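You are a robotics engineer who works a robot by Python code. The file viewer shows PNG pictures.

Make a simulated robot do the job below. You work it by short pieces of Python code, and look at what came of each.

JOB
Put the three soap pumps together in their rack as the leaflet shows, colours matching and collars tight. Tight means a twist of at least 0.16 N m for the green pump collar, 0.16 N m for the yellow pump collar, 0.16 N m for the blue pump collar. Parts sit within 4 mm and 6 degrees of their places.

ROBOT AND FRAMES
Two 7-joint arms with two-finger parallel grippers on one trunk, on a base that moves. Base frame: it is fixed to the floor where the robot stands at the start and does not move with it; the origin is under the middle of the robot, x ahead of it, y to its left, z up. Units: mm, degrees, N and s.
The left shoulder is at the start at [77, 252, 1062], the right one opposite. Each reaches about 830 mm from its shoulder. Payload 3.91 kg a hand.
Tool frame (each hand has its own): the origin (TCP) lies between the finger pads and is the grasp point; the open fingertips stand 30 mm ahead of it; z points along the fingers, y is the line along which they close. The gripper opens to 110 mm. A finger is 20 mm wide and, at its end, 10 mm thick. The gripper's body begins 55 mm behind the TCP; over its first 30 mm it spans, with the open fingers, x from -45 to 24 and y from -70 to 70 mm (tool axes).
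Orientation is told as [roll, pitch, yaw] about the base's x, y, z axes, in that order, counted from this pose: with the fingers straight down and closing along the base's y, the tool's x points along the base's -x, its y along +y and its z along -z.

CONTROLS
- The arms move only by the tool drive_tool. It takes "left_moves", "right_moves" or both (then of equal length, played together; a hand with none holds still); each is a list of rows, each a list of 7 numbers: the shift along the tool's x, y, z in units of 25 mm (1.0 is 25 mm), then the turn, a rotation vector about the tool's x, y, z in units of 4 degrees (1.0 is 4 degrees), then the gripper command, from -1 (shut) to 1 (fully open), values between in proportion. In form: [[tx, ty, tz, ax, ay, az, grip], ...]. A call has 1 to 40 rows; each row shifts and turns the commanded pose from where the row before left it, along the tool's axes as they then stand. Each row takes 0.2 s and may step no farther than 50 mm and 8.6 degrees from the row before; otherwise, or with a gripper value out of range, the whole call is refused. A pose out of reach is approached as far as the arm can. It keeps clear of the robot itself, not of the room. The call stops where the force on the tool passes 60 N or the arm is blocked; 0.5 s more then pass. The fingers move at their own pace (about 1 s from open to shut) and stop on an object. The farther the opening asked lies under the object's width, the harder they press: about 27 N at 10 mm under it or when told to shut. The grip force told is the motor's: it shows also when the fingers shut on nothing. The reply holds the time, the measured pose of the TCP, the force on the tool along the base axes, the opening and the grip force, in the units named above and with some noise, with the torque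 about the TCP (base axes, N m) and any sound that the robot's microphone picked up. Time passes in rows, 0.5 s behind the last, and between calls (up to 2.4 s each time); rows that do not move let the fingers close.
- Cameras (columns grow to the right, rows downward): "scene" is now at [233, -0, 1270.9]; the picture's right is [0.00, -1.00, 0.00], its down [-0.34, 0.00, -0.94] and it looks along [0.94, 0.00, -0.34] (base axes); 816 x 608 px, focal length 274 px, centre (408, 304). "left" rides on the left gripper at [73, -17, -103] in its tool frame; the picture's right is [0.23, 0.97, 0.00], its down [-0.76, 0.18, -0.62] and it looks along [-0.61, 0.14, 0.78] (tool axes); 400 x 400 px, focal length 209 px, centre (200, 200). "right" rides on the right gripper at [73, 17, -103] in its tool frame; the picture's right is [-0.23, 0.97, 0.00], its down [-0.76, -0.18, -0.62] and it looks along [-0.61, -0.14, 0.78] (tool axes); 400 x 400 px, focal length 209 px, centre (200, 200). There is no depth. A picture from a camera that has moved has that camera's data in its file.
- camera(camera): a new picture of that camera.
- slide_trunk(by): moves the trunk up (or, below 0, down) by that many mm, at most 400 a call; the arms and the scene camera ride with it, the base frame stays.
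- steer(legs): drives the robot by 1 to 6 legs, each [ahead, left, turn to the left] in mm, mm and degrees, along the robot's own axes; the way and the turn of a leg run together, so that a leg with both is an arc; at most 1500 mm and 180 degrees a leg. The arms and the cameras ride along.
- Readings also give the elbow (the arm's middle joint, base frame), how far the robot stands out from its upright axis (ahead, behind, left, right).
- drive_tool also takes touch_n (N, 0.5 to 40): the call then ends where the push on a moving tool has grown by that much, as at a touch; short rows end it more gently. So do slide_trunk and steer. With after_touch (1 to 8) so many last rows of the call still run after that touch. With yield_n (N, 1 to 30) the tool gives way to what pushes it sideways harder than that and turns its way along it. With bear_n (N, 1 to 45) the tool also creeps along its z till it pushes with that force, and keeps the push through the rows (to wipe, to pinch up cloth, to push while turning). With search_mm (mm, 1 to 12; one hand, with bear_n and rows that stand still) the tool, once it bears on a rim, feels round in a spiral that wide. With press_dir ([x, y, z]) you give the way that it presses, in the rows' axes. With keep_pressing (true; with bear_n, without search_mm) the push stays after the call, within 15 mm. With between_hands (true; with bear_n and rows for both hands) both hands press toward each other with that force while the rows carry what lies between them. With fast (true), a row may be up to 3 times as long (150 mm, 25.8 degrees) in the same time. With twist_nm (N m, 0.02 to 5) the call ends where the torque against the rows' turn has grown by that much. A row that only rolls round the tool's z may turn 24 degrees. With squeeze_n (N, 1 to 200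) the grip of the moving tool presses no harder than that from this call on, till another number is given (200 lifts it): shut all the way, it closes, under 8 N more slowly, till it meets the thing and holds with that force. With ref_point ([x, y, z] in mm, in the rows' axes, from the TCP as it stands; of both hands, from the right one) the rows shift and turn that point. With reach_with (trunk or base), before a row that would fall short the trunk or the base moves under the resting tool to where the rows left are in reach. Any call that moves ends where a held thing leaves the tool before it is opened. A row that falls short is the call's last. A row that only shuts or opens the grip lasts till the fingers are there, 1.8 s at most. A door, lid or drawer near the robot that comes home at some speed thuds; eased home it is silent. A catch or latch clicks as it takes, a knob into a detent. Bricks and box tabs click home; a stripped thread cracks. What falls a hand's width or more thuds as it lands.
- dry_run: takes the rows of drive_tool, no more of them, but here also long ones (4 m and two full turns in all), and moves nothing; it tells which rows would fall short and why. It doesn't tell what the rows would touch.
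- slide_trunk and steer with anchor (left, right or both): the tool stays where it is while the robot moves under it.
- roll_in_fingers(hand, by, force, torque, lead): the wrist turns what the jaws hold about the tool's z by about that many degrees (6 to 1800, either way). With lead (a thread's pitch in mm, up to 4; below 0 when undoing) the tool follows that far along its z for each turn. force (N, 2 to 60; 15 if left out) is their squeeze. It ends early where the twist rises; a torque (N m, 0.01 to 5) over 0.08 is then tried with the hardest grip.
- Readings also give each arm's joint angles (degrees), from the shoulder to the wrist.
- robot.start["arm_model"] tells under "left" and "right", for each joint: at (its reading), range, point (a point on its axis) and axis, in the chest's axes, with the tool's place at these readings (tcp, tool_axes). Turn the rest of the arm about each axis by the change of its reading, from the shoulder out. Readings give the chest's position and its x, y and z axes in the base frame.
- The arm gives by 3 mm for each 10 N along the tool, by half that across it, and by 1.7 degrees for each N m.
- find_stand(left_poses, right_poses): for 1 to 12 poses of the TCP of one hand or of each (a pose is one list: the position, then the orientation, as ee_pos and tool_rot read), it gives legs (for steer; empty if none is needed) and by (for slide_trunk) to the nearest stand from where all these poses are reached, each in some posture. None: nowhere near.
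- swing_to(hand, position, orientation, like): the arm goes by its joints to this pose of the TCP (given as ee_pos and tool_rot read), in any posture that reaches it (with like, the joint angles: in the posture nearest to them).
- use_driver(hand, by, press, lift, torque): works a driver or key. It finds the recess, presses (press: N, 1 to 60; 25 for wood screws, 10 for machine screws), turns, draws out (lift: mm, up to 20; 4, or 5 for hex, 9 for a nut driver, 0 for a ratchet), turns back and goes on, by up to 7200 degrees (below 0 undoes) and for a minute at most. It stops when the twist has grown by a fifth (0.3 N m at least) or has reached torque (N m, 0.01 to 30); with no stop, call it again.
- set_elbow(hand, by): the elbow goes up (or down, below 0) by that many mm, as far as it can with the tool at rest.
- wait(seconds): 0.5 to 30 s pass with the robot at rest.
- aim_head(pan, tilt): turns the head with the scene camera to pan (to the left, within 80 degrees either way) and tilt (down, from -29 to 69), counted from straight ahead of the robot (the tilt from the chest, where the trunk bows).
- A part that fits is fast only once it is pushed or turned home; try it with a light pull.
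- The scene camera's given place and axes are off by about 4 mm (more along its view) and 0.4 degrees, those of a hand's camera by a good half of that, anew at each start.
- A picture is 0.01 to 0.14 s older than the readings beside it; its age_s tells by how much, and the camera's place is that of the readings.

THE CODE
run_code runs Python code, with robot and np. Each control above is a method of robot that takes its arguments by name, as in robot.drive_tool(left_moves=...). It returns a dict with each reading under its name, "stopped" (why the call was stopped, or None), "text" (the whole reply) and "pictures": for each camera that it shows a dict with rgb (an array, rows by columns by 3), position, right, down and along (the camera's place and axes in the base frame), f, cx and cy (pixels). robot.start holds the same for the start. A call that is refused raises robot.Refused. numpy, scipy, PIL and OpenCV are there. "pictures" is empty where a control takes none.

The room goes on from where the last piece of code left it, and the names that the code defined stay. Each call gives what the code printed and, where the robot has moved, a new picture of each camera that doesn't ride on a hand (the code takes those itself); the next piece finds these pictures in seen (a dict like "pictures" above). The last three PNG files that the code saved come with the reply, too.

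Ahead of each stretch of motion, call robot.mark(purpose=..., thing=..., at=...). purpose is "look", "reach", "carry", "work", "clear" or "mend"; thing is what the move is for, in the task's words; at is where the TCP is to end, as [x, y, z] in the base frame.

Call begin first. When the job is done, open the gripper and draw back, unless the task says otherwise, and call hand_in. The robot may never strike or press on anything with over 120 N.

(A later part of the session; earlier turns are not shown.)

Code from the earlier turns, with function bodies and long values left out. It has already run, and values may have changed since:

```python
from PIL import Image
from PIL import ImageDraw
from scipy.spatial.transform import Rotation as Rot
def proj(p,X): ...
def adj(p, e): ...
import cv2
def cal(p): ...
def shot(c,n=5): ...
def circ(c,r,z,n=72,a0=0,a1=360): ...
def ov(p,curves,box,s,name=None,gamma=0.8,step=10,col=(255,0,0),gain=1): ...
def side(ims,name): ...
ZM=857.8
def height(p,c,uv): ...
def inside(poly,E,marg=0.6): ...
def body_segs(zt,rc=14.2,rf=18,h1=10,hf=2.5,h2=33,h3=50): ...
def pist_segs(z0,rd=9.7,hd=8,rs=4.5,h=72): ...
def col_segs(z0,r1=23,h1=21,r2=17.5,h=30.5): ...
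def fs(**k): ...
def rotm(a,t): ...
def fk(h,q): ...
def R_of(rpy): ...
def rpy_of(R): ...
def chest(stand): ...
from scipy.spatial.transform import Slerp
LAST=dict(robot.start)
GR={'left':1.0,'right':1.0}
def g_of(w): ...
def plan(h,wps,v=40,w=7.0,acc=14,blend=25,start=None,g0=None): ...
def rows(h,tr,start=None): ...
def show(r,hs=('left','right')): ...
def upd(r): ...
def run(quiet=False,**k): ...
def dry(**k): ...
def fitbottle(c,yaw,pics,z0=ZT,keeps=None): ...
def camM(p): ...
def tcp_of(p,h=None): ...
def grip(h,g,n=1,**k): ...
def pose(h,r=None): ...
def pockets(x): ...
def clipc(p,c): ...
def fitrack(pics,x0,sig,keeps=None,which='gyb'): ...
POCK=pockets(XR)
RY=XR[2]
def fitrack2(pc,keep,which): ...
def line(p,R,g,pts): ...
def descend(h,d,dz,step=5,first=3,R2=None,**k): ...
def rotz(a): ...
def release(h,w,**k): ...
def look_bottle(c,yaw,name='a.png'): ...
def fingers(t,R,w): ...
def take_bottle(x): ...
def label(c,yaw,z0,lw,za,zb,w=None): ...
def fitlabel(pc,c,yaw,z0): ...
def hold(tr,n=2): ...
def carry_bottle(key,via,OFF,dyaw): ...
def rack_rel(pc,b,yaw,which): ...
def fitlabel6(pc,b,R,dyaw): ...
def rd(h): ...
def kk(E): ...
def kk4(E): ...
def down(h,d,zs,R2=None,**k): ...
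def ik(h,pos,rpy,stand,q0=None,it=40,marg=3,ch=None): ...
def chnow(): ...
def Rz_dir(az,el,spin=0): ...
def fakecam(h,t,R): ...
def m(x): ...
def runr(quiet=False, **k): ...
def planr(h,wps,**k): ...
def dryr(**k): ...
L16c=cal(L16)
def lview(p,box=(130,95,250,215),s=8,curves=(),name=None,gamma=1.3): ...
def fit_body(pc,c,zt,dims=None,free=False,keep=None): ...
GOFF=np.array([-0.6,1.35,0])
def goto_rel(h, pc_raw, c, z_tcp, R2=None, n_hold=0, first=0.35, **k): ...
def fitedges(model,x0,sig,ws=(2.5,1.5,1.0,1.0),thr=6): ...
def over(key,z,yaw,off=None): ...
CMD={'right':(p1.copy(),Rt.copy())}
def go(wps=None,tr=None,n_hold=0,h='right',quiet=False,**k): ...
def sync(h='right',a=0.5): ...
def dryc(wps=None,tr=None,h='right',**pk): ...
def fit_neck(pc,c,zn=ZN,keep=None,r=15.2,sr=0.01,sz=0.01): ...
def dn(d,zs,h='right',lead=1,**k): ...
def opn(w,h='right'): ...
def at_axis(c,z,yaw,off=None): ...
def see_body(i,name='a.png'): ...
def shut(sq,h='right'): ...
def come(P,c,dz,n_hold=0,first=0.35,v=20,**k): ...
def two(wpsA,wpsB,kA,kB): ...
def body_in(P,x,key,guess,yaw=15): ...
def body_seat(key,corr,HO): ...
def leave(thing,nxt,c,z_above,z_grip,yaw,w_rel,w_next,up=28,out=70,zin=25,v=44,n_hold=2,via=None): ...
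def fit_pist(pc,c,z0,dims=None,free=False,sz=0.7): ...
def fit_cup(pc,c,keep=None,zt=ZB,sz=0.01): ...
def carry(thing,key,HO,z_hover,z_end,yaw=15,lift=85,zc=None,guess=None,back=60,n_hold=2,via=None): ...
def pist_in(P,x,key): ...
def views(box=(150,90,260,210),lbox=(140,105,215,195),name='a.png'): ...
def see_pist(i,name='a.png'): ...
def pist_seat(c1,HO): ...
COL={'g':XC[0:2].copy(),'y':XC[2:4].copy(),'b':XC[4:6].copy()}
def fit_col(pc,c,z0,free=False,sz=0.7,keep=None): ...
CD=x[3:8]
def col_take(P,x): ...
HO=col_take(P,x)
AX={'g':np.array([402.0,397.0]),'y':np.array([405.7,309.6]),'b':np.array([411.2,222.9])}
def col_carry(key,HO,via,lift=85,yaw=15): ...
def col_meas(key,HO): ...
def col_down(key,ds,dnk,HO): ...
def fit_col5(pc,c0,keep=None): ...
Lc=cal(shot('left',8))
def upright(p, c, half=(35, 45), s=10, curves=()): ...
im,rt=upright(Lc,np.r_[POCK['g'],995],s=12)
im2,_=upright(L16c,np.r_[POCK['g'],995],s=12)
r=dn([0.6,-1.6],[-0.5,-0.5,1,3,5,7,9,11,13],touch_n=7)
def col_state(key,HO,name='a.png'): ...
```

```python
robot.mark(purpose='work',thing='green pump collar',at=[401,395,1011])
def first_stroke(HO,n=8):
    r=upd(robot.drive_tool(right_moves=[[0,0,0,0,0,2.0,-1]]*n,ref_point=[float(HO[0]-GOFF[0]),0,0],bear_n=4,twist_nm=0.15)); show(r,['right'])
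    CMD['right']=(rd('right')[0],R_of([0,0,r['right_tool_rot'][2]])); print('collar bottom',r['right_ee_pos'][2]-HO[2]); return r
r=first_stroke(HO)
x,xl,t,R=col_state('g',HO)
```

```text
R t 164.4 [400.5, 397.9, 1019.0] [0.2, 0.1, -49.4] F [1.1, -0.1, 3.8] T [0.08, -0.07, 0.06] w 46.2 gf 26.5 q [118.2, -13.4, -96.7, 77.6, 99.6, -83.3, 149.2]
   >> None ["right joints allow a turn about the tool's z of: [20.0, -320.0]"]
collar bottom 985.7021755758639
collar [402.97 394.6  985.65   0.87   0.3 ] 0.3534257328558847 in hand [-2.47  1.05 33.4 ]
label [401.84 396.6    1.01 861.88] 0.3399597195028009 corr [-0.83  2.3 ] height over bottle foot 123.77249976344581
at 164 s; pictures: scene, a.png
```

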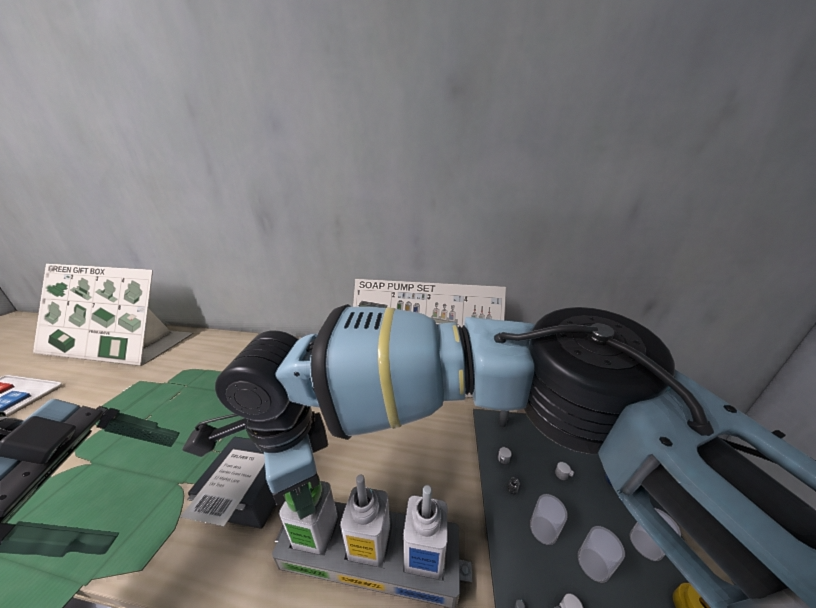

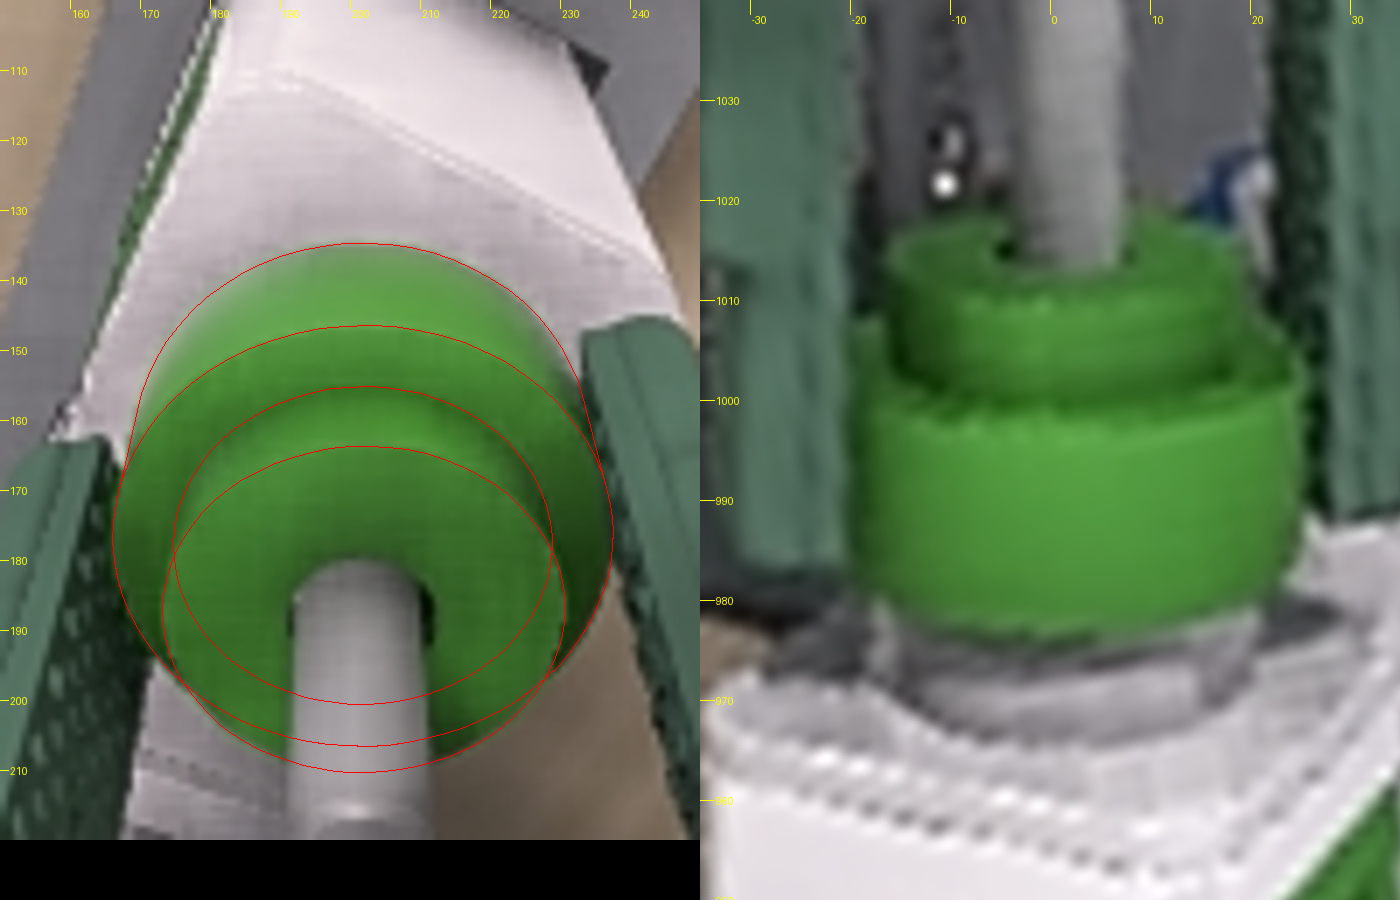

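```python
def unwind(dx,dy=0,n=7,w=57):
    g=g_of(w); rw=[[0,0,0,0,0,0,g],[dx/25,dy/25,0,0,0,-2.0,g]]+[[0,0,0,0,0,-6.0,g]]*n
    r=upd(robot.drive_tool(right_moves=rw)); GR['right']=g; show(r,['right'])
    CMD['right']=(rd('right')[0],R_of([0,0,r['right_tool_rot'][2]])); return r
r=unwind(-1.8)
def col_free(key,zb,name='a.png'):
    Q2=shot('right',8);Q2c=cal(Q2); t,R=tcp_of(Q2); dzc=t[2]-LAST['right_ee_pos'][2]
    x,e,cur=fit_col5(Q2c,np.r_[(t+R@GOFF)[:2],zb+dzc]); print('collar',x,e,'in hand',R.T@(x[:3]-t),'bottom by reading',x[2]-dzc)
    Lc=cal(shot('left',8))
    side([ov(Q2c,cur,(150,100,250,220),7,None,gamma=1),upright(Lc,np.r_[POCK[key],995],s=10)[0]],name); return x,t,R
col_free('g',985.5);
```

```text
R t 166.9 [402.3, 397.0, 1017.7] [-0.3, -0.1, 127.0] F [0.0, 0.8, -0.4] T [-0.03, -0.02, 0.04] w 57.1 gf 0.1 q [113.3, -12.8, -92.0, 77.8, 93.7, -87.8, -26.5]
   >> None ["right joints allow a turn about the tool's z of: [200.0, -140.0]"]
collar [400.26 394.62 986.21  -0.53  -0.51] 0.19196557281021512 in hand [-0.33  1.06 31.72] bottom by reading 985.9746705406939
at 167 s; pictures: scene, a.png
```

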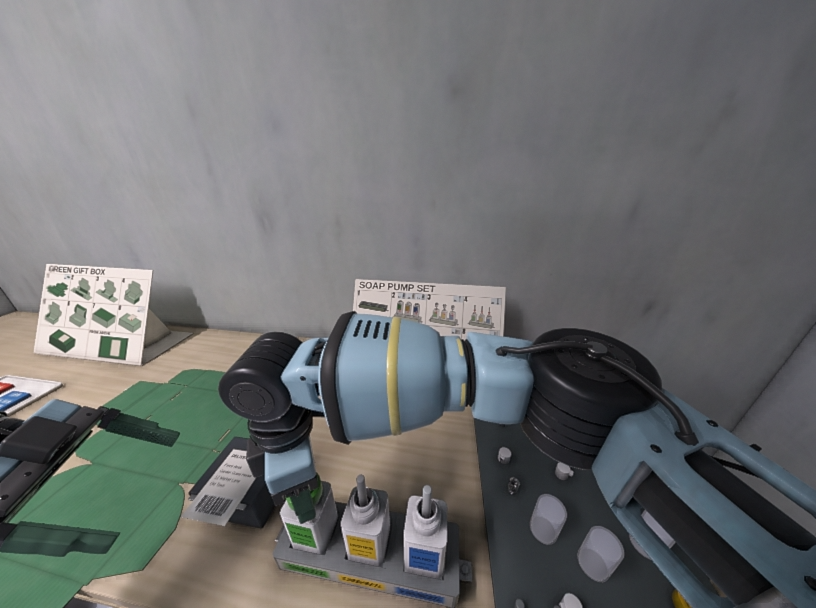

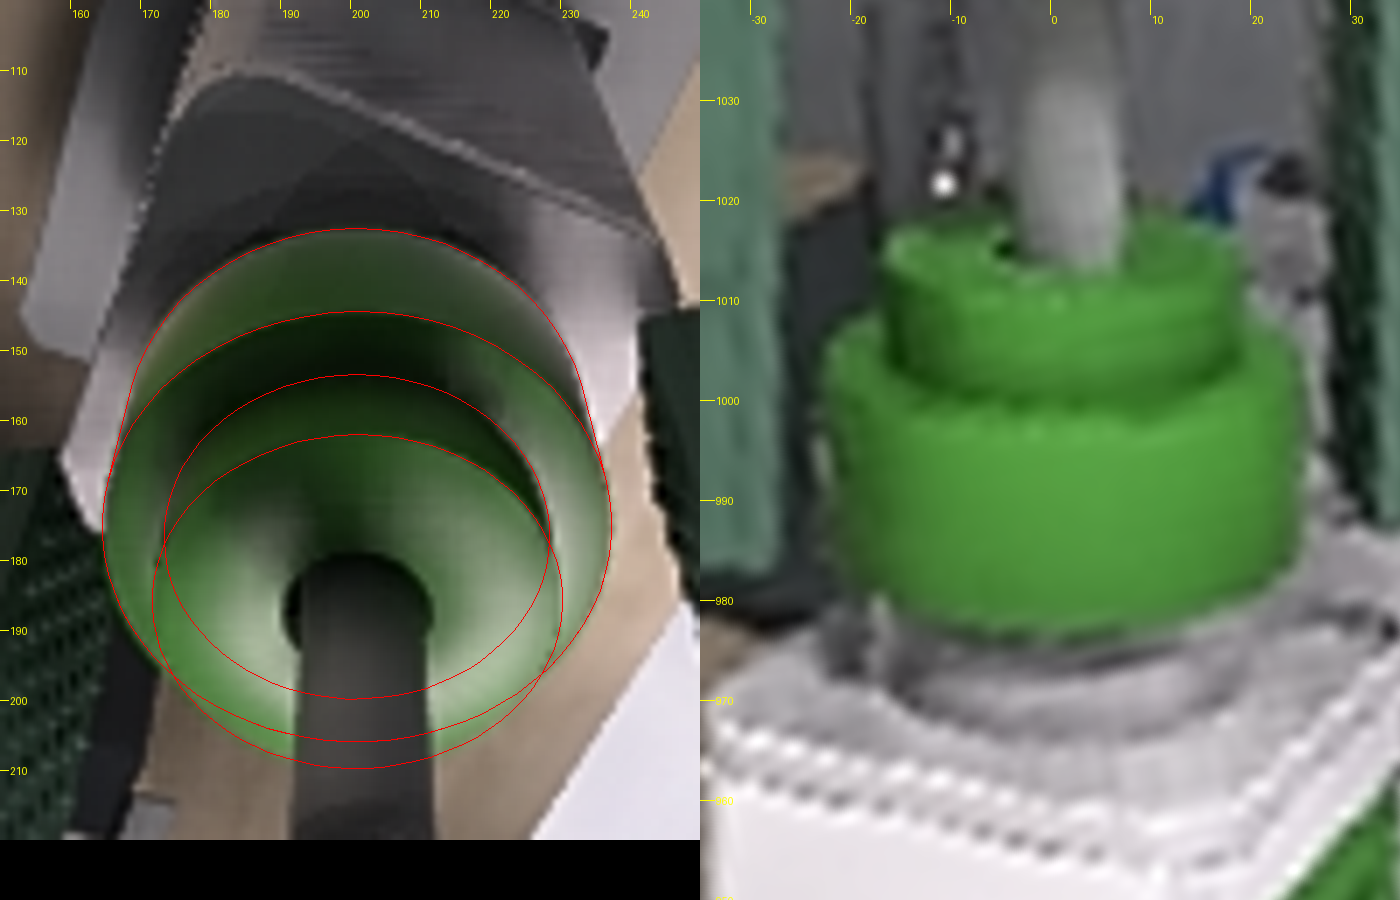

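```python
r=upd(robot.roll_in_fingers(hand='right',by=360,force=15,torque=0.24,lead=3)); show(r,['right'])
GR['right']=g_of(r['right_width']); CMD['right']=(rd('right')[0],R_of([0,0,r['right_tool_rot'][2]]))
col_free('g',983);
```

```text
R t 185.4 [401.8, 397.5, 1015.5] [0.2, -0.1, -53.4] F [-0.3, -0.6, -0.5] T [0.01, 0.01, 0.0] w 71.0 gf 0.1 q [88.8, -17.5, -66.1, 77.8, 61.3, -113.1, 148.2]
   >> None ['fingers rolled: 360.0', 'strokes: 3']
collar [404.03 395.71 983.1    0.64  -0.05] 0.1918007036999337 in hand [-0.8   2.18 32.33] bottom by reading 983.1797465165896
at 185 s; pictures: scene, a.png
```

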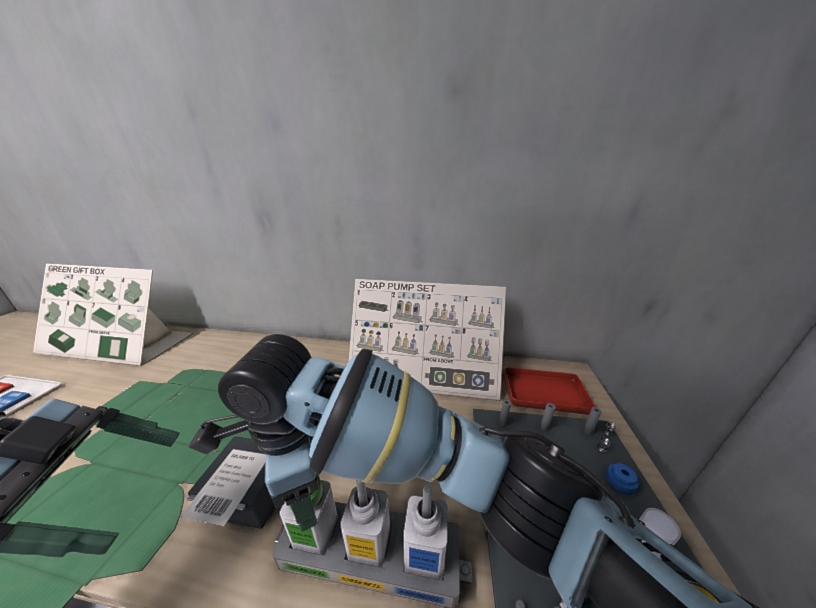

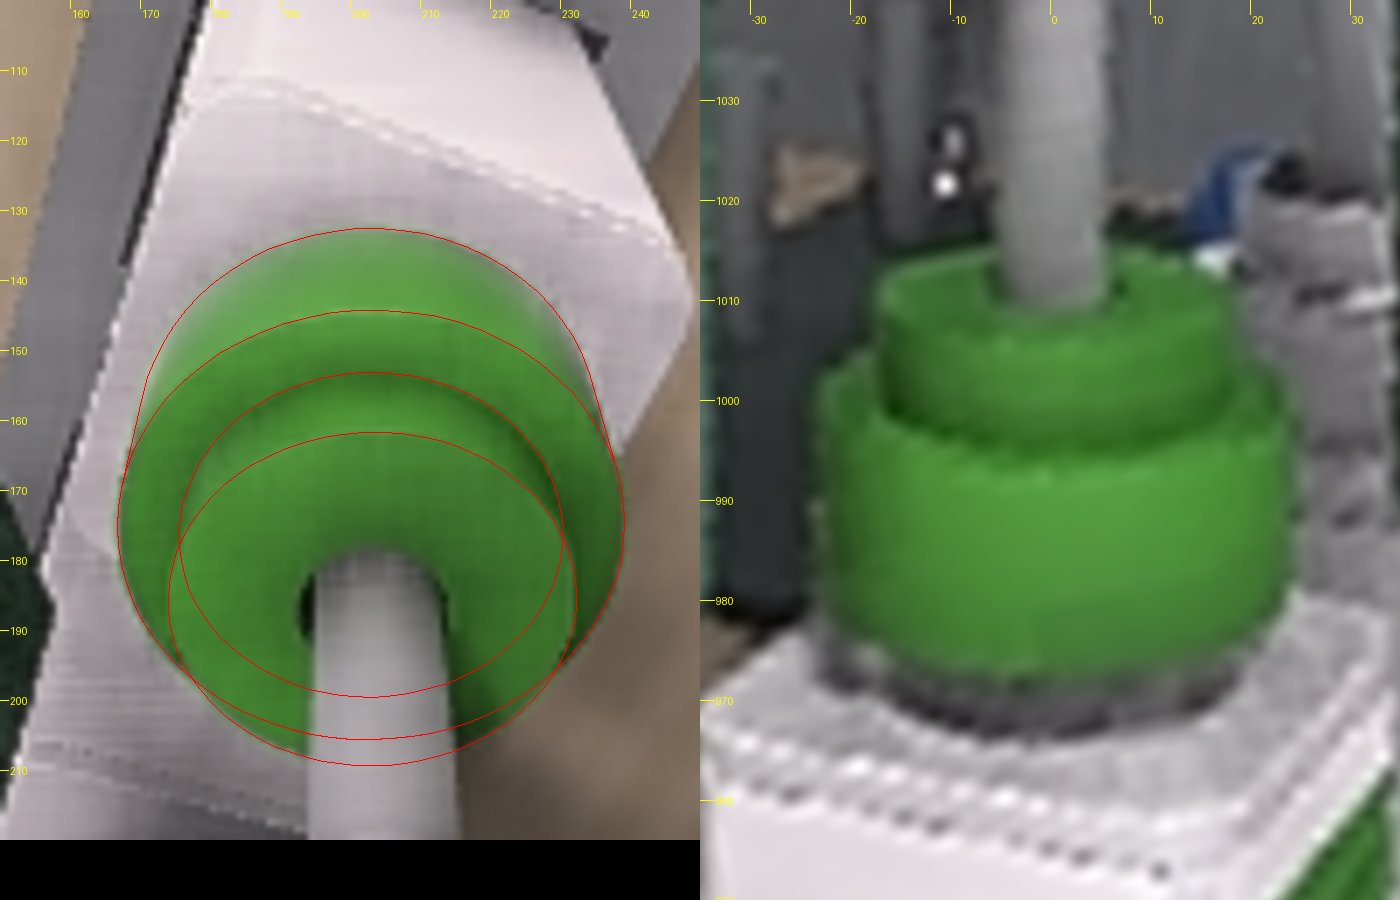

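```python
print(LAST['text'])
Rc,pc=chnow(); q=LAST['right_joint angles']; _,_,Pj,_=fk('right',q); print((Pj@Rc.T+pc).round(0))
```

```text
time: 185.4
left_ee_pos: [326.5, 564.9, 1089.6]
left_tool_rot: [0.0, -50.2, -66.0]
left_contact_force: [1.0, 0.0, 0.3]
left_mean force: [-0.03, 0.05, 0.14]
left_torque: [0.03, 0.0, 0.0]
left_width: 107.7
left_grasp_force: 0.1
left_joint angles: [100.4, 99.6, -78.8, 124.8, 134.9, -61.1, -61.9]
left_elbow: [-34.6, 754.4, 1207.7]
right_ee_pos: [401.8, 397.5, 1015.5]
right_tool_rot: [0.2, -0.1, -53.4]
right_contact_force: [-0.3, -0.6, -0.5]
right_mean force: [0.61, -0.25, 0.12]
right_torque: [0.01, 0.01, 0.0]
right_width: 71.0
right_grasp_force: 0.1
right_joint angles: [88.8, -17.5, -66.1, 77.8, 61.3, -113.1, 148.2]
right_elbow: [400.0, 109.9, 1095.7]
trunk travel left (down, up): [-455.0, 59.0]
robot x, y, heading: [41.1, 173.6, 10.1]
stands out: [451.0, 280.0, 650.0, 321.0]
chest position: [72.2, 176.4, 1203.9]
chest axes: [[0.9258, 0.1631, -0.3411], [-0.1735, 0.9848, 0.0], [0.3359, 0.0592, 0.94]]
head pan, tilt: [1.8, 26.8]
fingers rolled: 360.0
strokes: 3
[[ 122.    0. 1197.]
 [ 134.  -69. 1197.]
 [ 217.  -24. 1163.]
 [ 401.  107. 1097.]
 [ 419.  205. 1122.]
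 [ 402.  396. 1205.]
 [ 402.  396. 1150.]]
at 185 s; pictures: none, as the robot has not moved
```

```python
Lc=cal(shot('left',8)); im,_=upright(Lc,np.r_[POCK['b'],1060],half=(110,90),s=5); im.save('a.png')
```

```text
at 185 s; pictures: a.png
```

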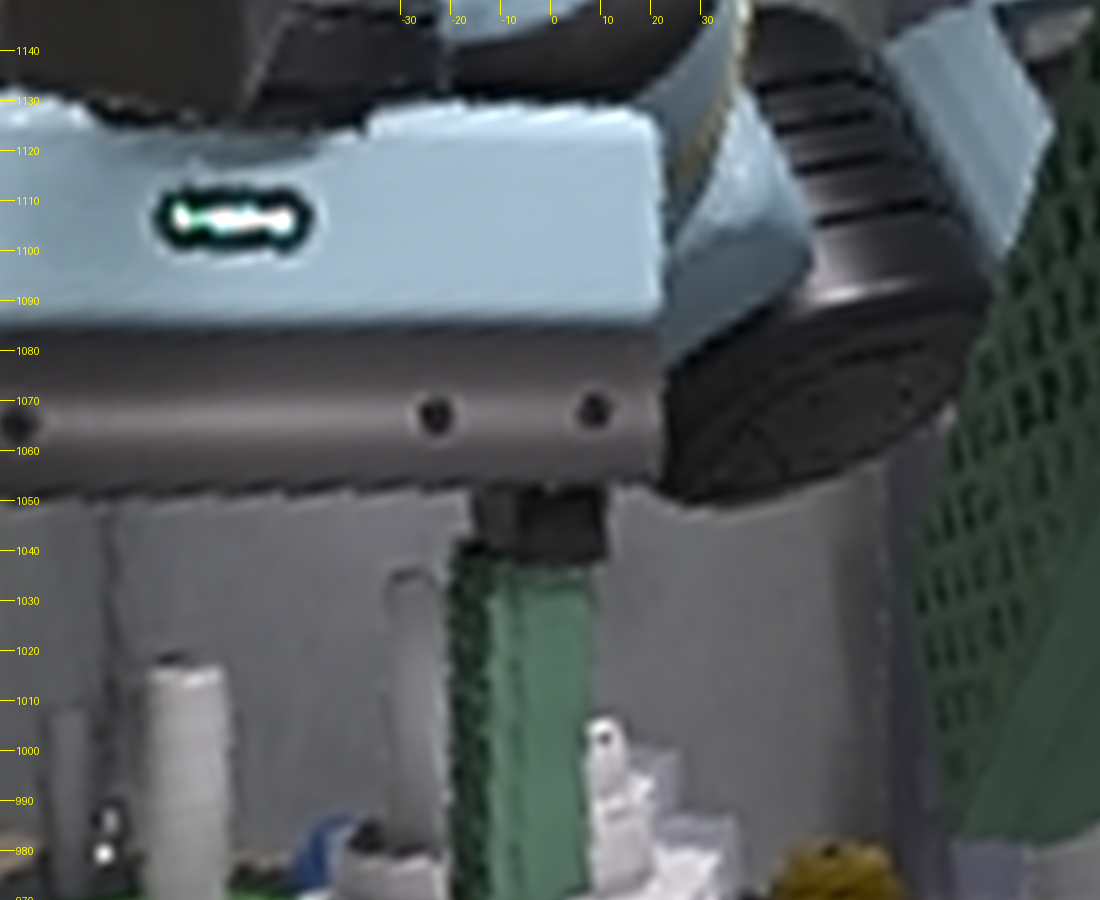

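```python
def roll(by,key,zb,lead=3.5,tq=0.24):
    r=upd(robot.roll_in_fingers(hand='right',by=by,force=15,torque=tq,lead=lead)); show(r,['right']); print(r['right_elbow'])
    GR['right']=g_of(r['right_width']); CMD['right']=(rd('right')[0],R_of([0,0,r['right_tool_rot'][2]]))
    return col_free(key,r['right_ee_pos'][2]-32.3 if zb is None else zb)
roll(720,'g',None);
```

```text
R t 231.3 [403.0, 396.0, 1007.8] [-0.2, -0.8, 24.6] F [0.1, -0.4, 0.4] T [0.02, -0.02, -0.02] w 70.9 gf 0.0 q [89.8, -16.8, -68.2, 77.7, 62.8, -111.1, 70.9]
   >> the twist at the wrist rose to the torque asked for ['fingers rolled: 498.0', 'strokes: 5', 'stopped: the twist at the wrist rose to the torque asked for']
[400.6, 105.1, 1101.0]
collar [403.34 396.34 977.75  -0.3    0.25] 0.19606587663518335 in hand [-0.14  0.95 32.57] bottom by reading 975.2346272188078
at 231 s; pictures: scene, a.png
```

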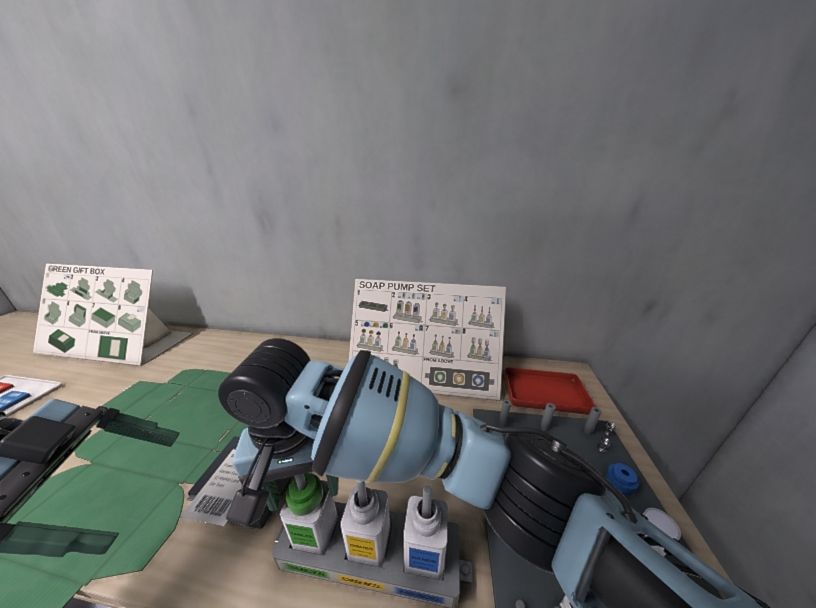

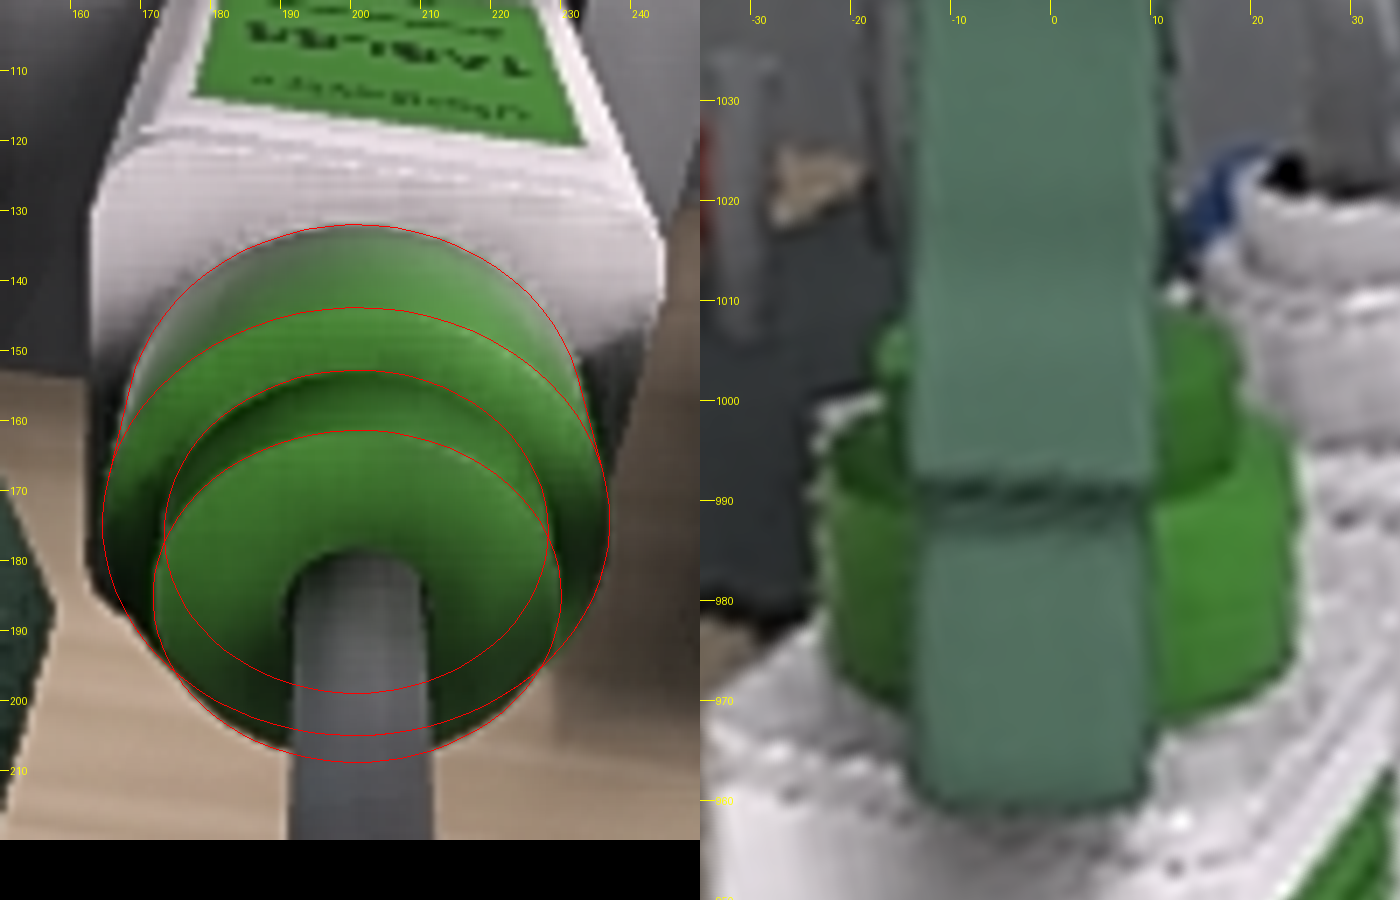

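```python
def resync():
    t,R=rd('right'); CMD['right']=(t,R)
def lift_off(thing,up=78):
    p,R=CMD['right']; robot.mark(purpose='clear',thing=thing,at=list(p+[0,0,up]))
    go([(p+[0,0,up],R)],v=30,acc=14); resync()
def reach(thing,c,z_above,z_grip,yaw,w_next,via=(),zin=48,v=44,n_hold=2,back=20):
    p,R=CMD['right']; q,Rt=at_axis(c,z_above,yaw)
    robot.mark(purpose='reach',thing=thing,at=list(np.r_[q[:2],z_grip]))
    last=np.array(via[-1],float) if len(via) else p
    u=(q-last)[:2]; u/=np.linalg.norm(u)
    pts=[np.array(a,float) for a in via]+[np.r_[q[:2]-u*back,z_above+zin]]
    S=np.cumsum([np.linalg.norm(b-a) for a,b in zip([p]+pts[:-1],pts)]); sl=Slerp([0,S[-1]],Rot.from_matrix(np.array([R,Rt])))
    g0=GR['right']; wps=[(a,sl(s).as_matrix(),g0+(g_of(w_next)-g0)*s/S[-1]) for a,s in zip(pts,S)]+[(q,Rt,g_of(w_next))]
    tr=plan('right',wps,start=CMD['right'],v=v,blend=20); d=dryc(tr=tr); assert 'every row' in d,d
    r=go(tr=tr,n_hold=n_hold); print('elbow',r['right_elbow'],r['right_joint angles']); return r
def see_col(key):
    P=shot('right');Pc=cal(P); t,R=tcp_of(P); dzc=t[2]-LAST['right_ee_pos'][2]
    x,e,cur=fit_col(Pc,COL[key]+[1,1],ZM+0.7*dzc); print(x[:3],e,t,x[:2]-(t+R@GOFF)[:2])
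    ov(Pc,cur,(100,60,300,230),5,'a.png',step=20,gamma=0.8); return P,x
lift_off('green pump collar')
Lc=cal(shot('left',8)); upright(Lc,np.r_[POCK['g'],1005],half=(45,55),s=9)[0].save('b.png')
reach('yellow pump collar',COL['y']+[1,1],928,892,8,64,via=[(465,300,1088),(470,180,1075)])
P,x=see_col('y')
```

```text
t 232.8 [401.7, 396.3, 1087.4] [-0.3, -0.8, 24.6] F [0.1, 1.1, -0.6] T [0.0, -0.01, -0.02] w 70.9 gf 0.1 | err [-1.3  0.3  1.6] rows 5  
t 236.8 [432.9, -150.1, 926.6] [0.1, 0.1, 8.1] F [-0.4, 0.1, 0.0] T [-0.03, 0.02, 0.02] w 64.6 gf 0.1 | err [-0.9  1.7 -1.4] rows 20  
elbow [241.2, -383.5, 1184.2] [87.0, 85.7, -83.4, 130.8, 78.3, -79.0, 47.9]
[ 433.27 -150.63  858.25] 0.1906631911526774 [ 431.65 -151.37  926.22] [ 1.22 -0.69]
at 237 s; pictures: scene, b.png, a.png
```

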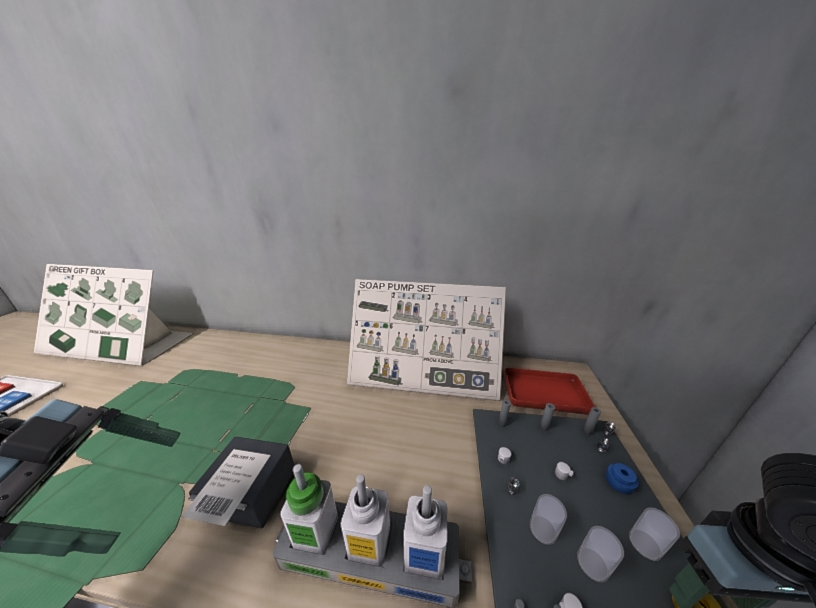

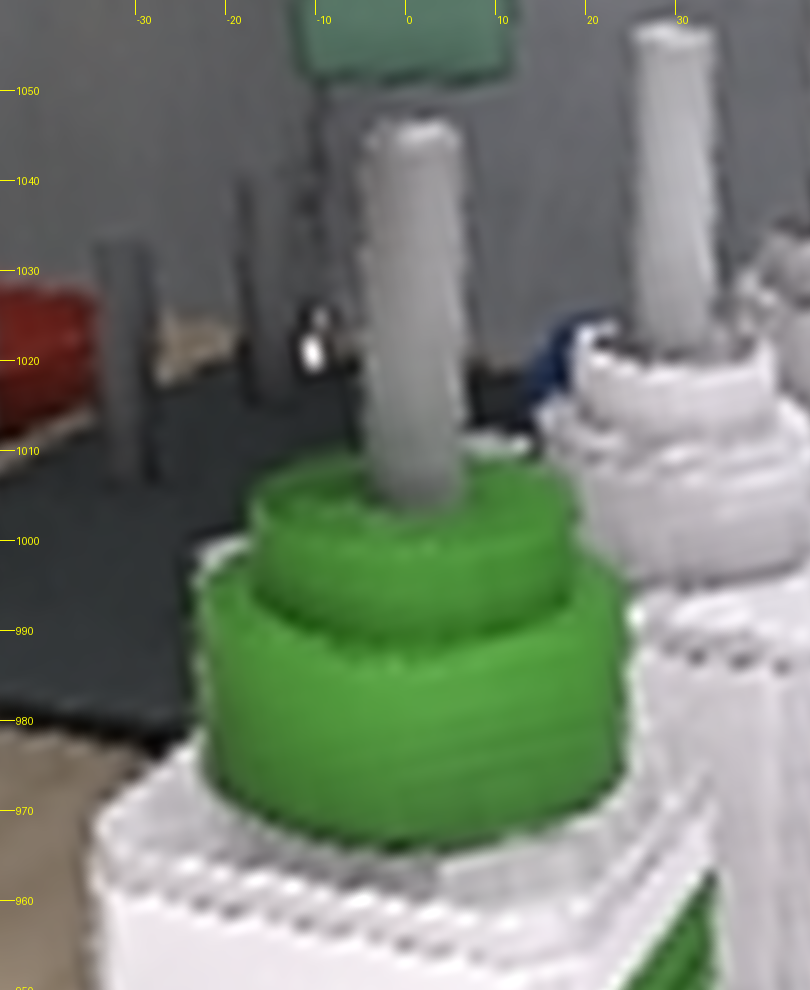

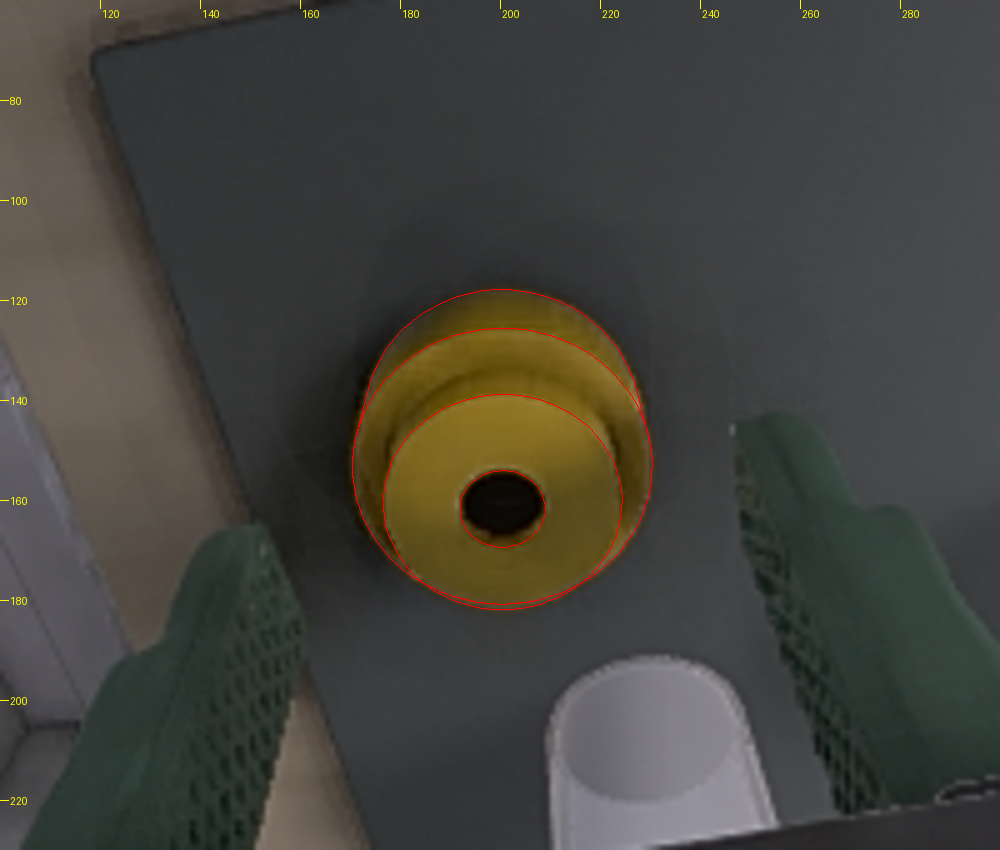

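```python
def col_take(P,x,z=893):
    come(P,x,z-LAST['right_ee_pos'][2]); r=shut(200); assert 44<r['right_width']<49
    zt=r['right_ee_pos'][2]
    Q=shot('right');Qc=cal(Q); t,R=tcp_of(Q)
    xb,e,cur=fit_col(Qc,(t+R@GOFF)[:2],t[2]-(zt-ZM),sz=0.5); HO=R.T@(xb[:3]-t); print('in hand',HO,e); assert e<0.35
    sync(a=0.7); return HO
def stem_in_hole(HO):
    Q=shot('right',10);Qc=cal(Q); t,R=tcp_of(Q); hb=t+R@HO; dzc=t[2]-LAST['right_ee_pos'][2]
    zs=1046.5+0.7*dzc; hole=proj(Qc,circ(hb,6.4,hb[2]+CD[3])); v0=proj(Qc,hb+[0,0,CD[3]])[1]
    x,Es,e=fitedges(lambda x:[(Qc,proj(Qc,circ(x[:2],5.4,zs)),lambda E:inside(hole,E,-0.8)&(E[:,1]<v0-1.5))],hb[:2],[3,3],ws=(3,2,1.2,1),thr=8); print('stem',x,e,len(Es[0]),x-hb[:2])
    ov(Qc,[hole,circ(x,5.4,zs)],(185,162,220,200),14,'b.png',gamma=0.7); return x-hb[:2]
HO=col_take(P,x)
AX['y']=np.array([406.3,309.0])
c1,Qc,Lc=col_carry('y',HO,[(462,130,1088),(450,255,1096)])
cs=stem_in_hole(HO)
```

```text
shift [ 1.22 -0.69] dz -33.6
t 238.3 [433.0, -151.0, 895.1] [0.1, 0.1, 8.0] F [0.8, -0.7, 0.1] T [0.01, -0.03, 0.02] w 64.6 gf 0.1 | err [-2.   1.4  0.7] rows 5  
t 239.2 [433.1, -150.8, 895.2] F [-0.2, -1.1, 0.4] w 47.0 gf 27.0 
in hand [-0.62  1.09 36.19] 0.19058433143867226
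t 243.9 [406.3, 306.8, 1067.6] [-0.2, 0.2, 14.7] F [-0.3, 0.0, -0.1] T [0.01, -0.01, 0.01] w 47.0 gf 27.0 | err [ 0.3 -1.  -0.6] rows 23  
in hand [-1.    1.09 36.72] 0.36700242243248943
label [406.65 307.57   3.43 863.52] 0.18714654600631203 held [ 407.45  307.07 1031.74] corr [-0.5  0.8]
neck foot [406.98 307.38  18.8 ] 0.11438274887153142 59 [-0.46  0.31]
stem [406.39 308.98] 0.16282793622231095 10 [-0.69  2.01]
at 244 s; pictures: scene, a.png, b.png
```

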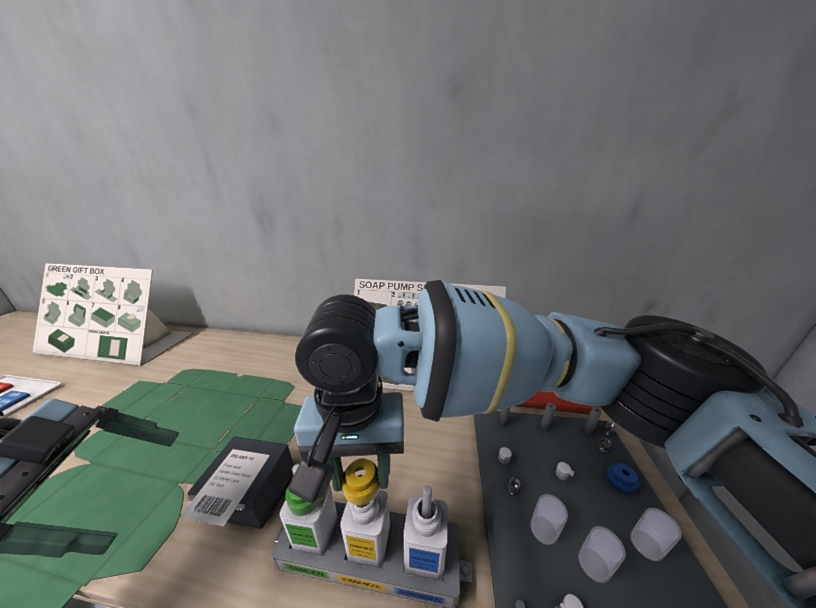

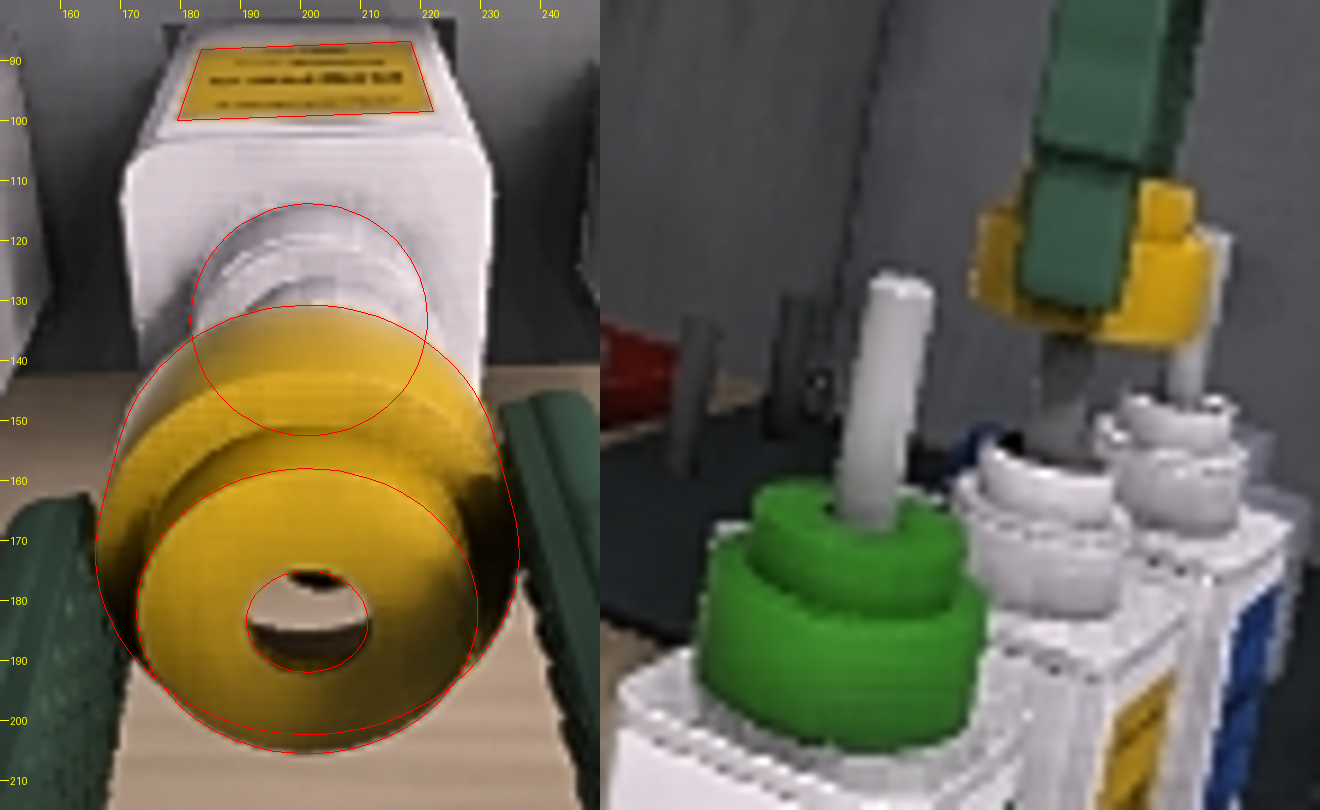

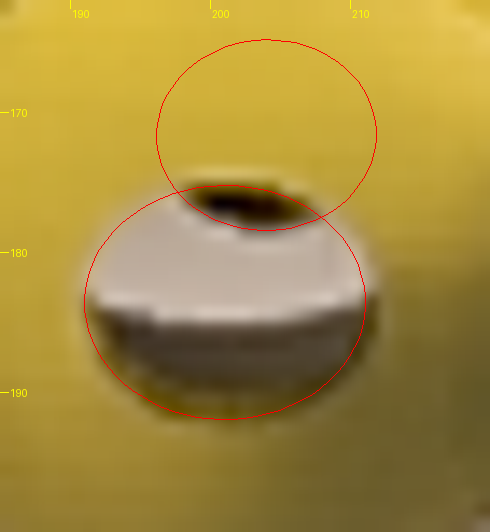

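```python
def col_pass(key,ds,dnk,HO):
    p,R=CMD['right']; z0=LAST['right_ee_pos'][2]; D=z0-HO[2]-997.5
    zs=[3,7,10,13,16,20,25,D-4,D-1,D,D]; ds=np.array(ds); dnk=np.array(dnk)
    tr=[(p+np.r_[ds+(dnk-ds)*np.clip((z-16)/10,0,1),-z],R,-1) for z in zs]
    r=go(tr=tr,touch_n=5); print('collar bottom',r['right_ee_pos'][2]-HO[2]); assert not r['stopped']
    return col_state(key,HO)
x,xl,t,R=col_pass('y',[-0.5,1.3],[-0.4,0.4],HO)
```

```text
t 246.3 [407.1, 308.1, 1033.3] [-0.2, 0.2, 14.7] F [-0.7, -0.7, -0.7] T [0.0, 0.0, 0.01] w 47.0 gf 27.3 | err [ 1.5 -0.1 -1. ] rows 11  
collar bottom 997.1145845751569
collar [409.2  307.29 997.32  -0.7    0.31] 0.20947697941804663 in hand [-0.91  0.97 36.7 ]
label [407.78 308.36   3.2  863.36] 0.20782482235007466 corr [-1.12  1.38] height over bottle foot 133.95853136801657
at 246 s; pictures: scene, a.png
```

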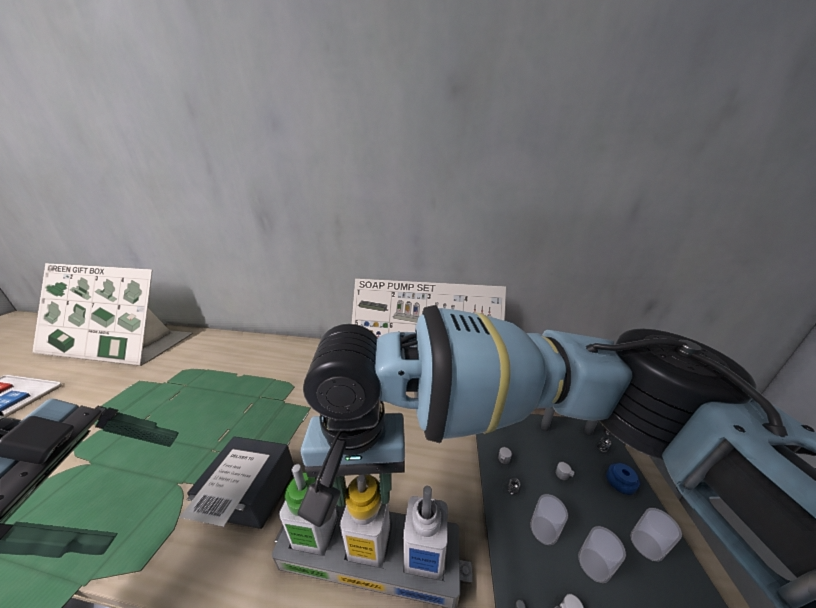

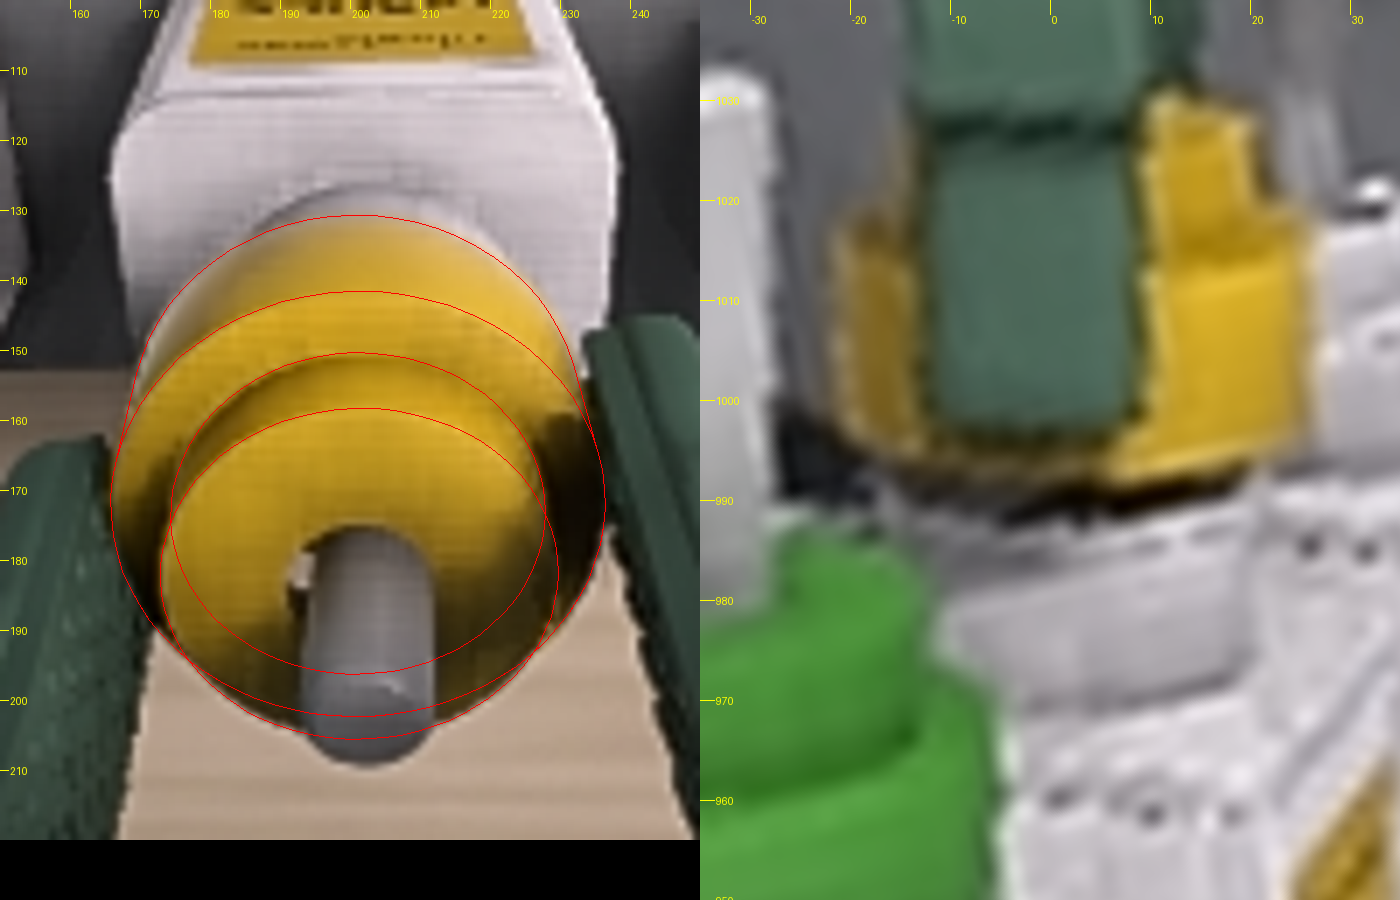

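```python
r=dn([-0.7,1.1],[0.5,1.5,3.5,6,8,10,12,14,16,18],touch_n=6)
print('collar bottom',r['right_ee_pos'][2]-HO[2],[l for l in r['text'].split('\n') if 'allow' in l],r['right_elbow'])
col_state('y',HO);
```

```text
t 248.7 [407.1, 307.6, 1024.0] [-0.2, 0.2, 14.7] F [0.2, -0.6, 0.2] T [0.02, 0.01, -0.03] w 47.0 gf 27.1 | err [ 2.2 -1.7  7.7] rows 10 stopped in row 9 (right hand): the force on the tool changed by as much as was asked; the  
   sank 9.3 of 18 CMD [ 404.88  309.29 1024.97]
collar bottom 987.8145845751569 ["right joints allow a turn about the tool's z of: [80.0, -260.0]"] [461.0, 3.1, 1195.3]
collar [406.82 307.44 986.25  -0.46   0.14] 0.3586333386612265 in hand [-0.89  1.03 36.65]
label [405.17 307.33   3.26 862.84] 0.1918860731429307 corr [-1.35  0.2 ] height over bottle foot 123.40631541103039
at 249 s; pictures: scene, a.png
```

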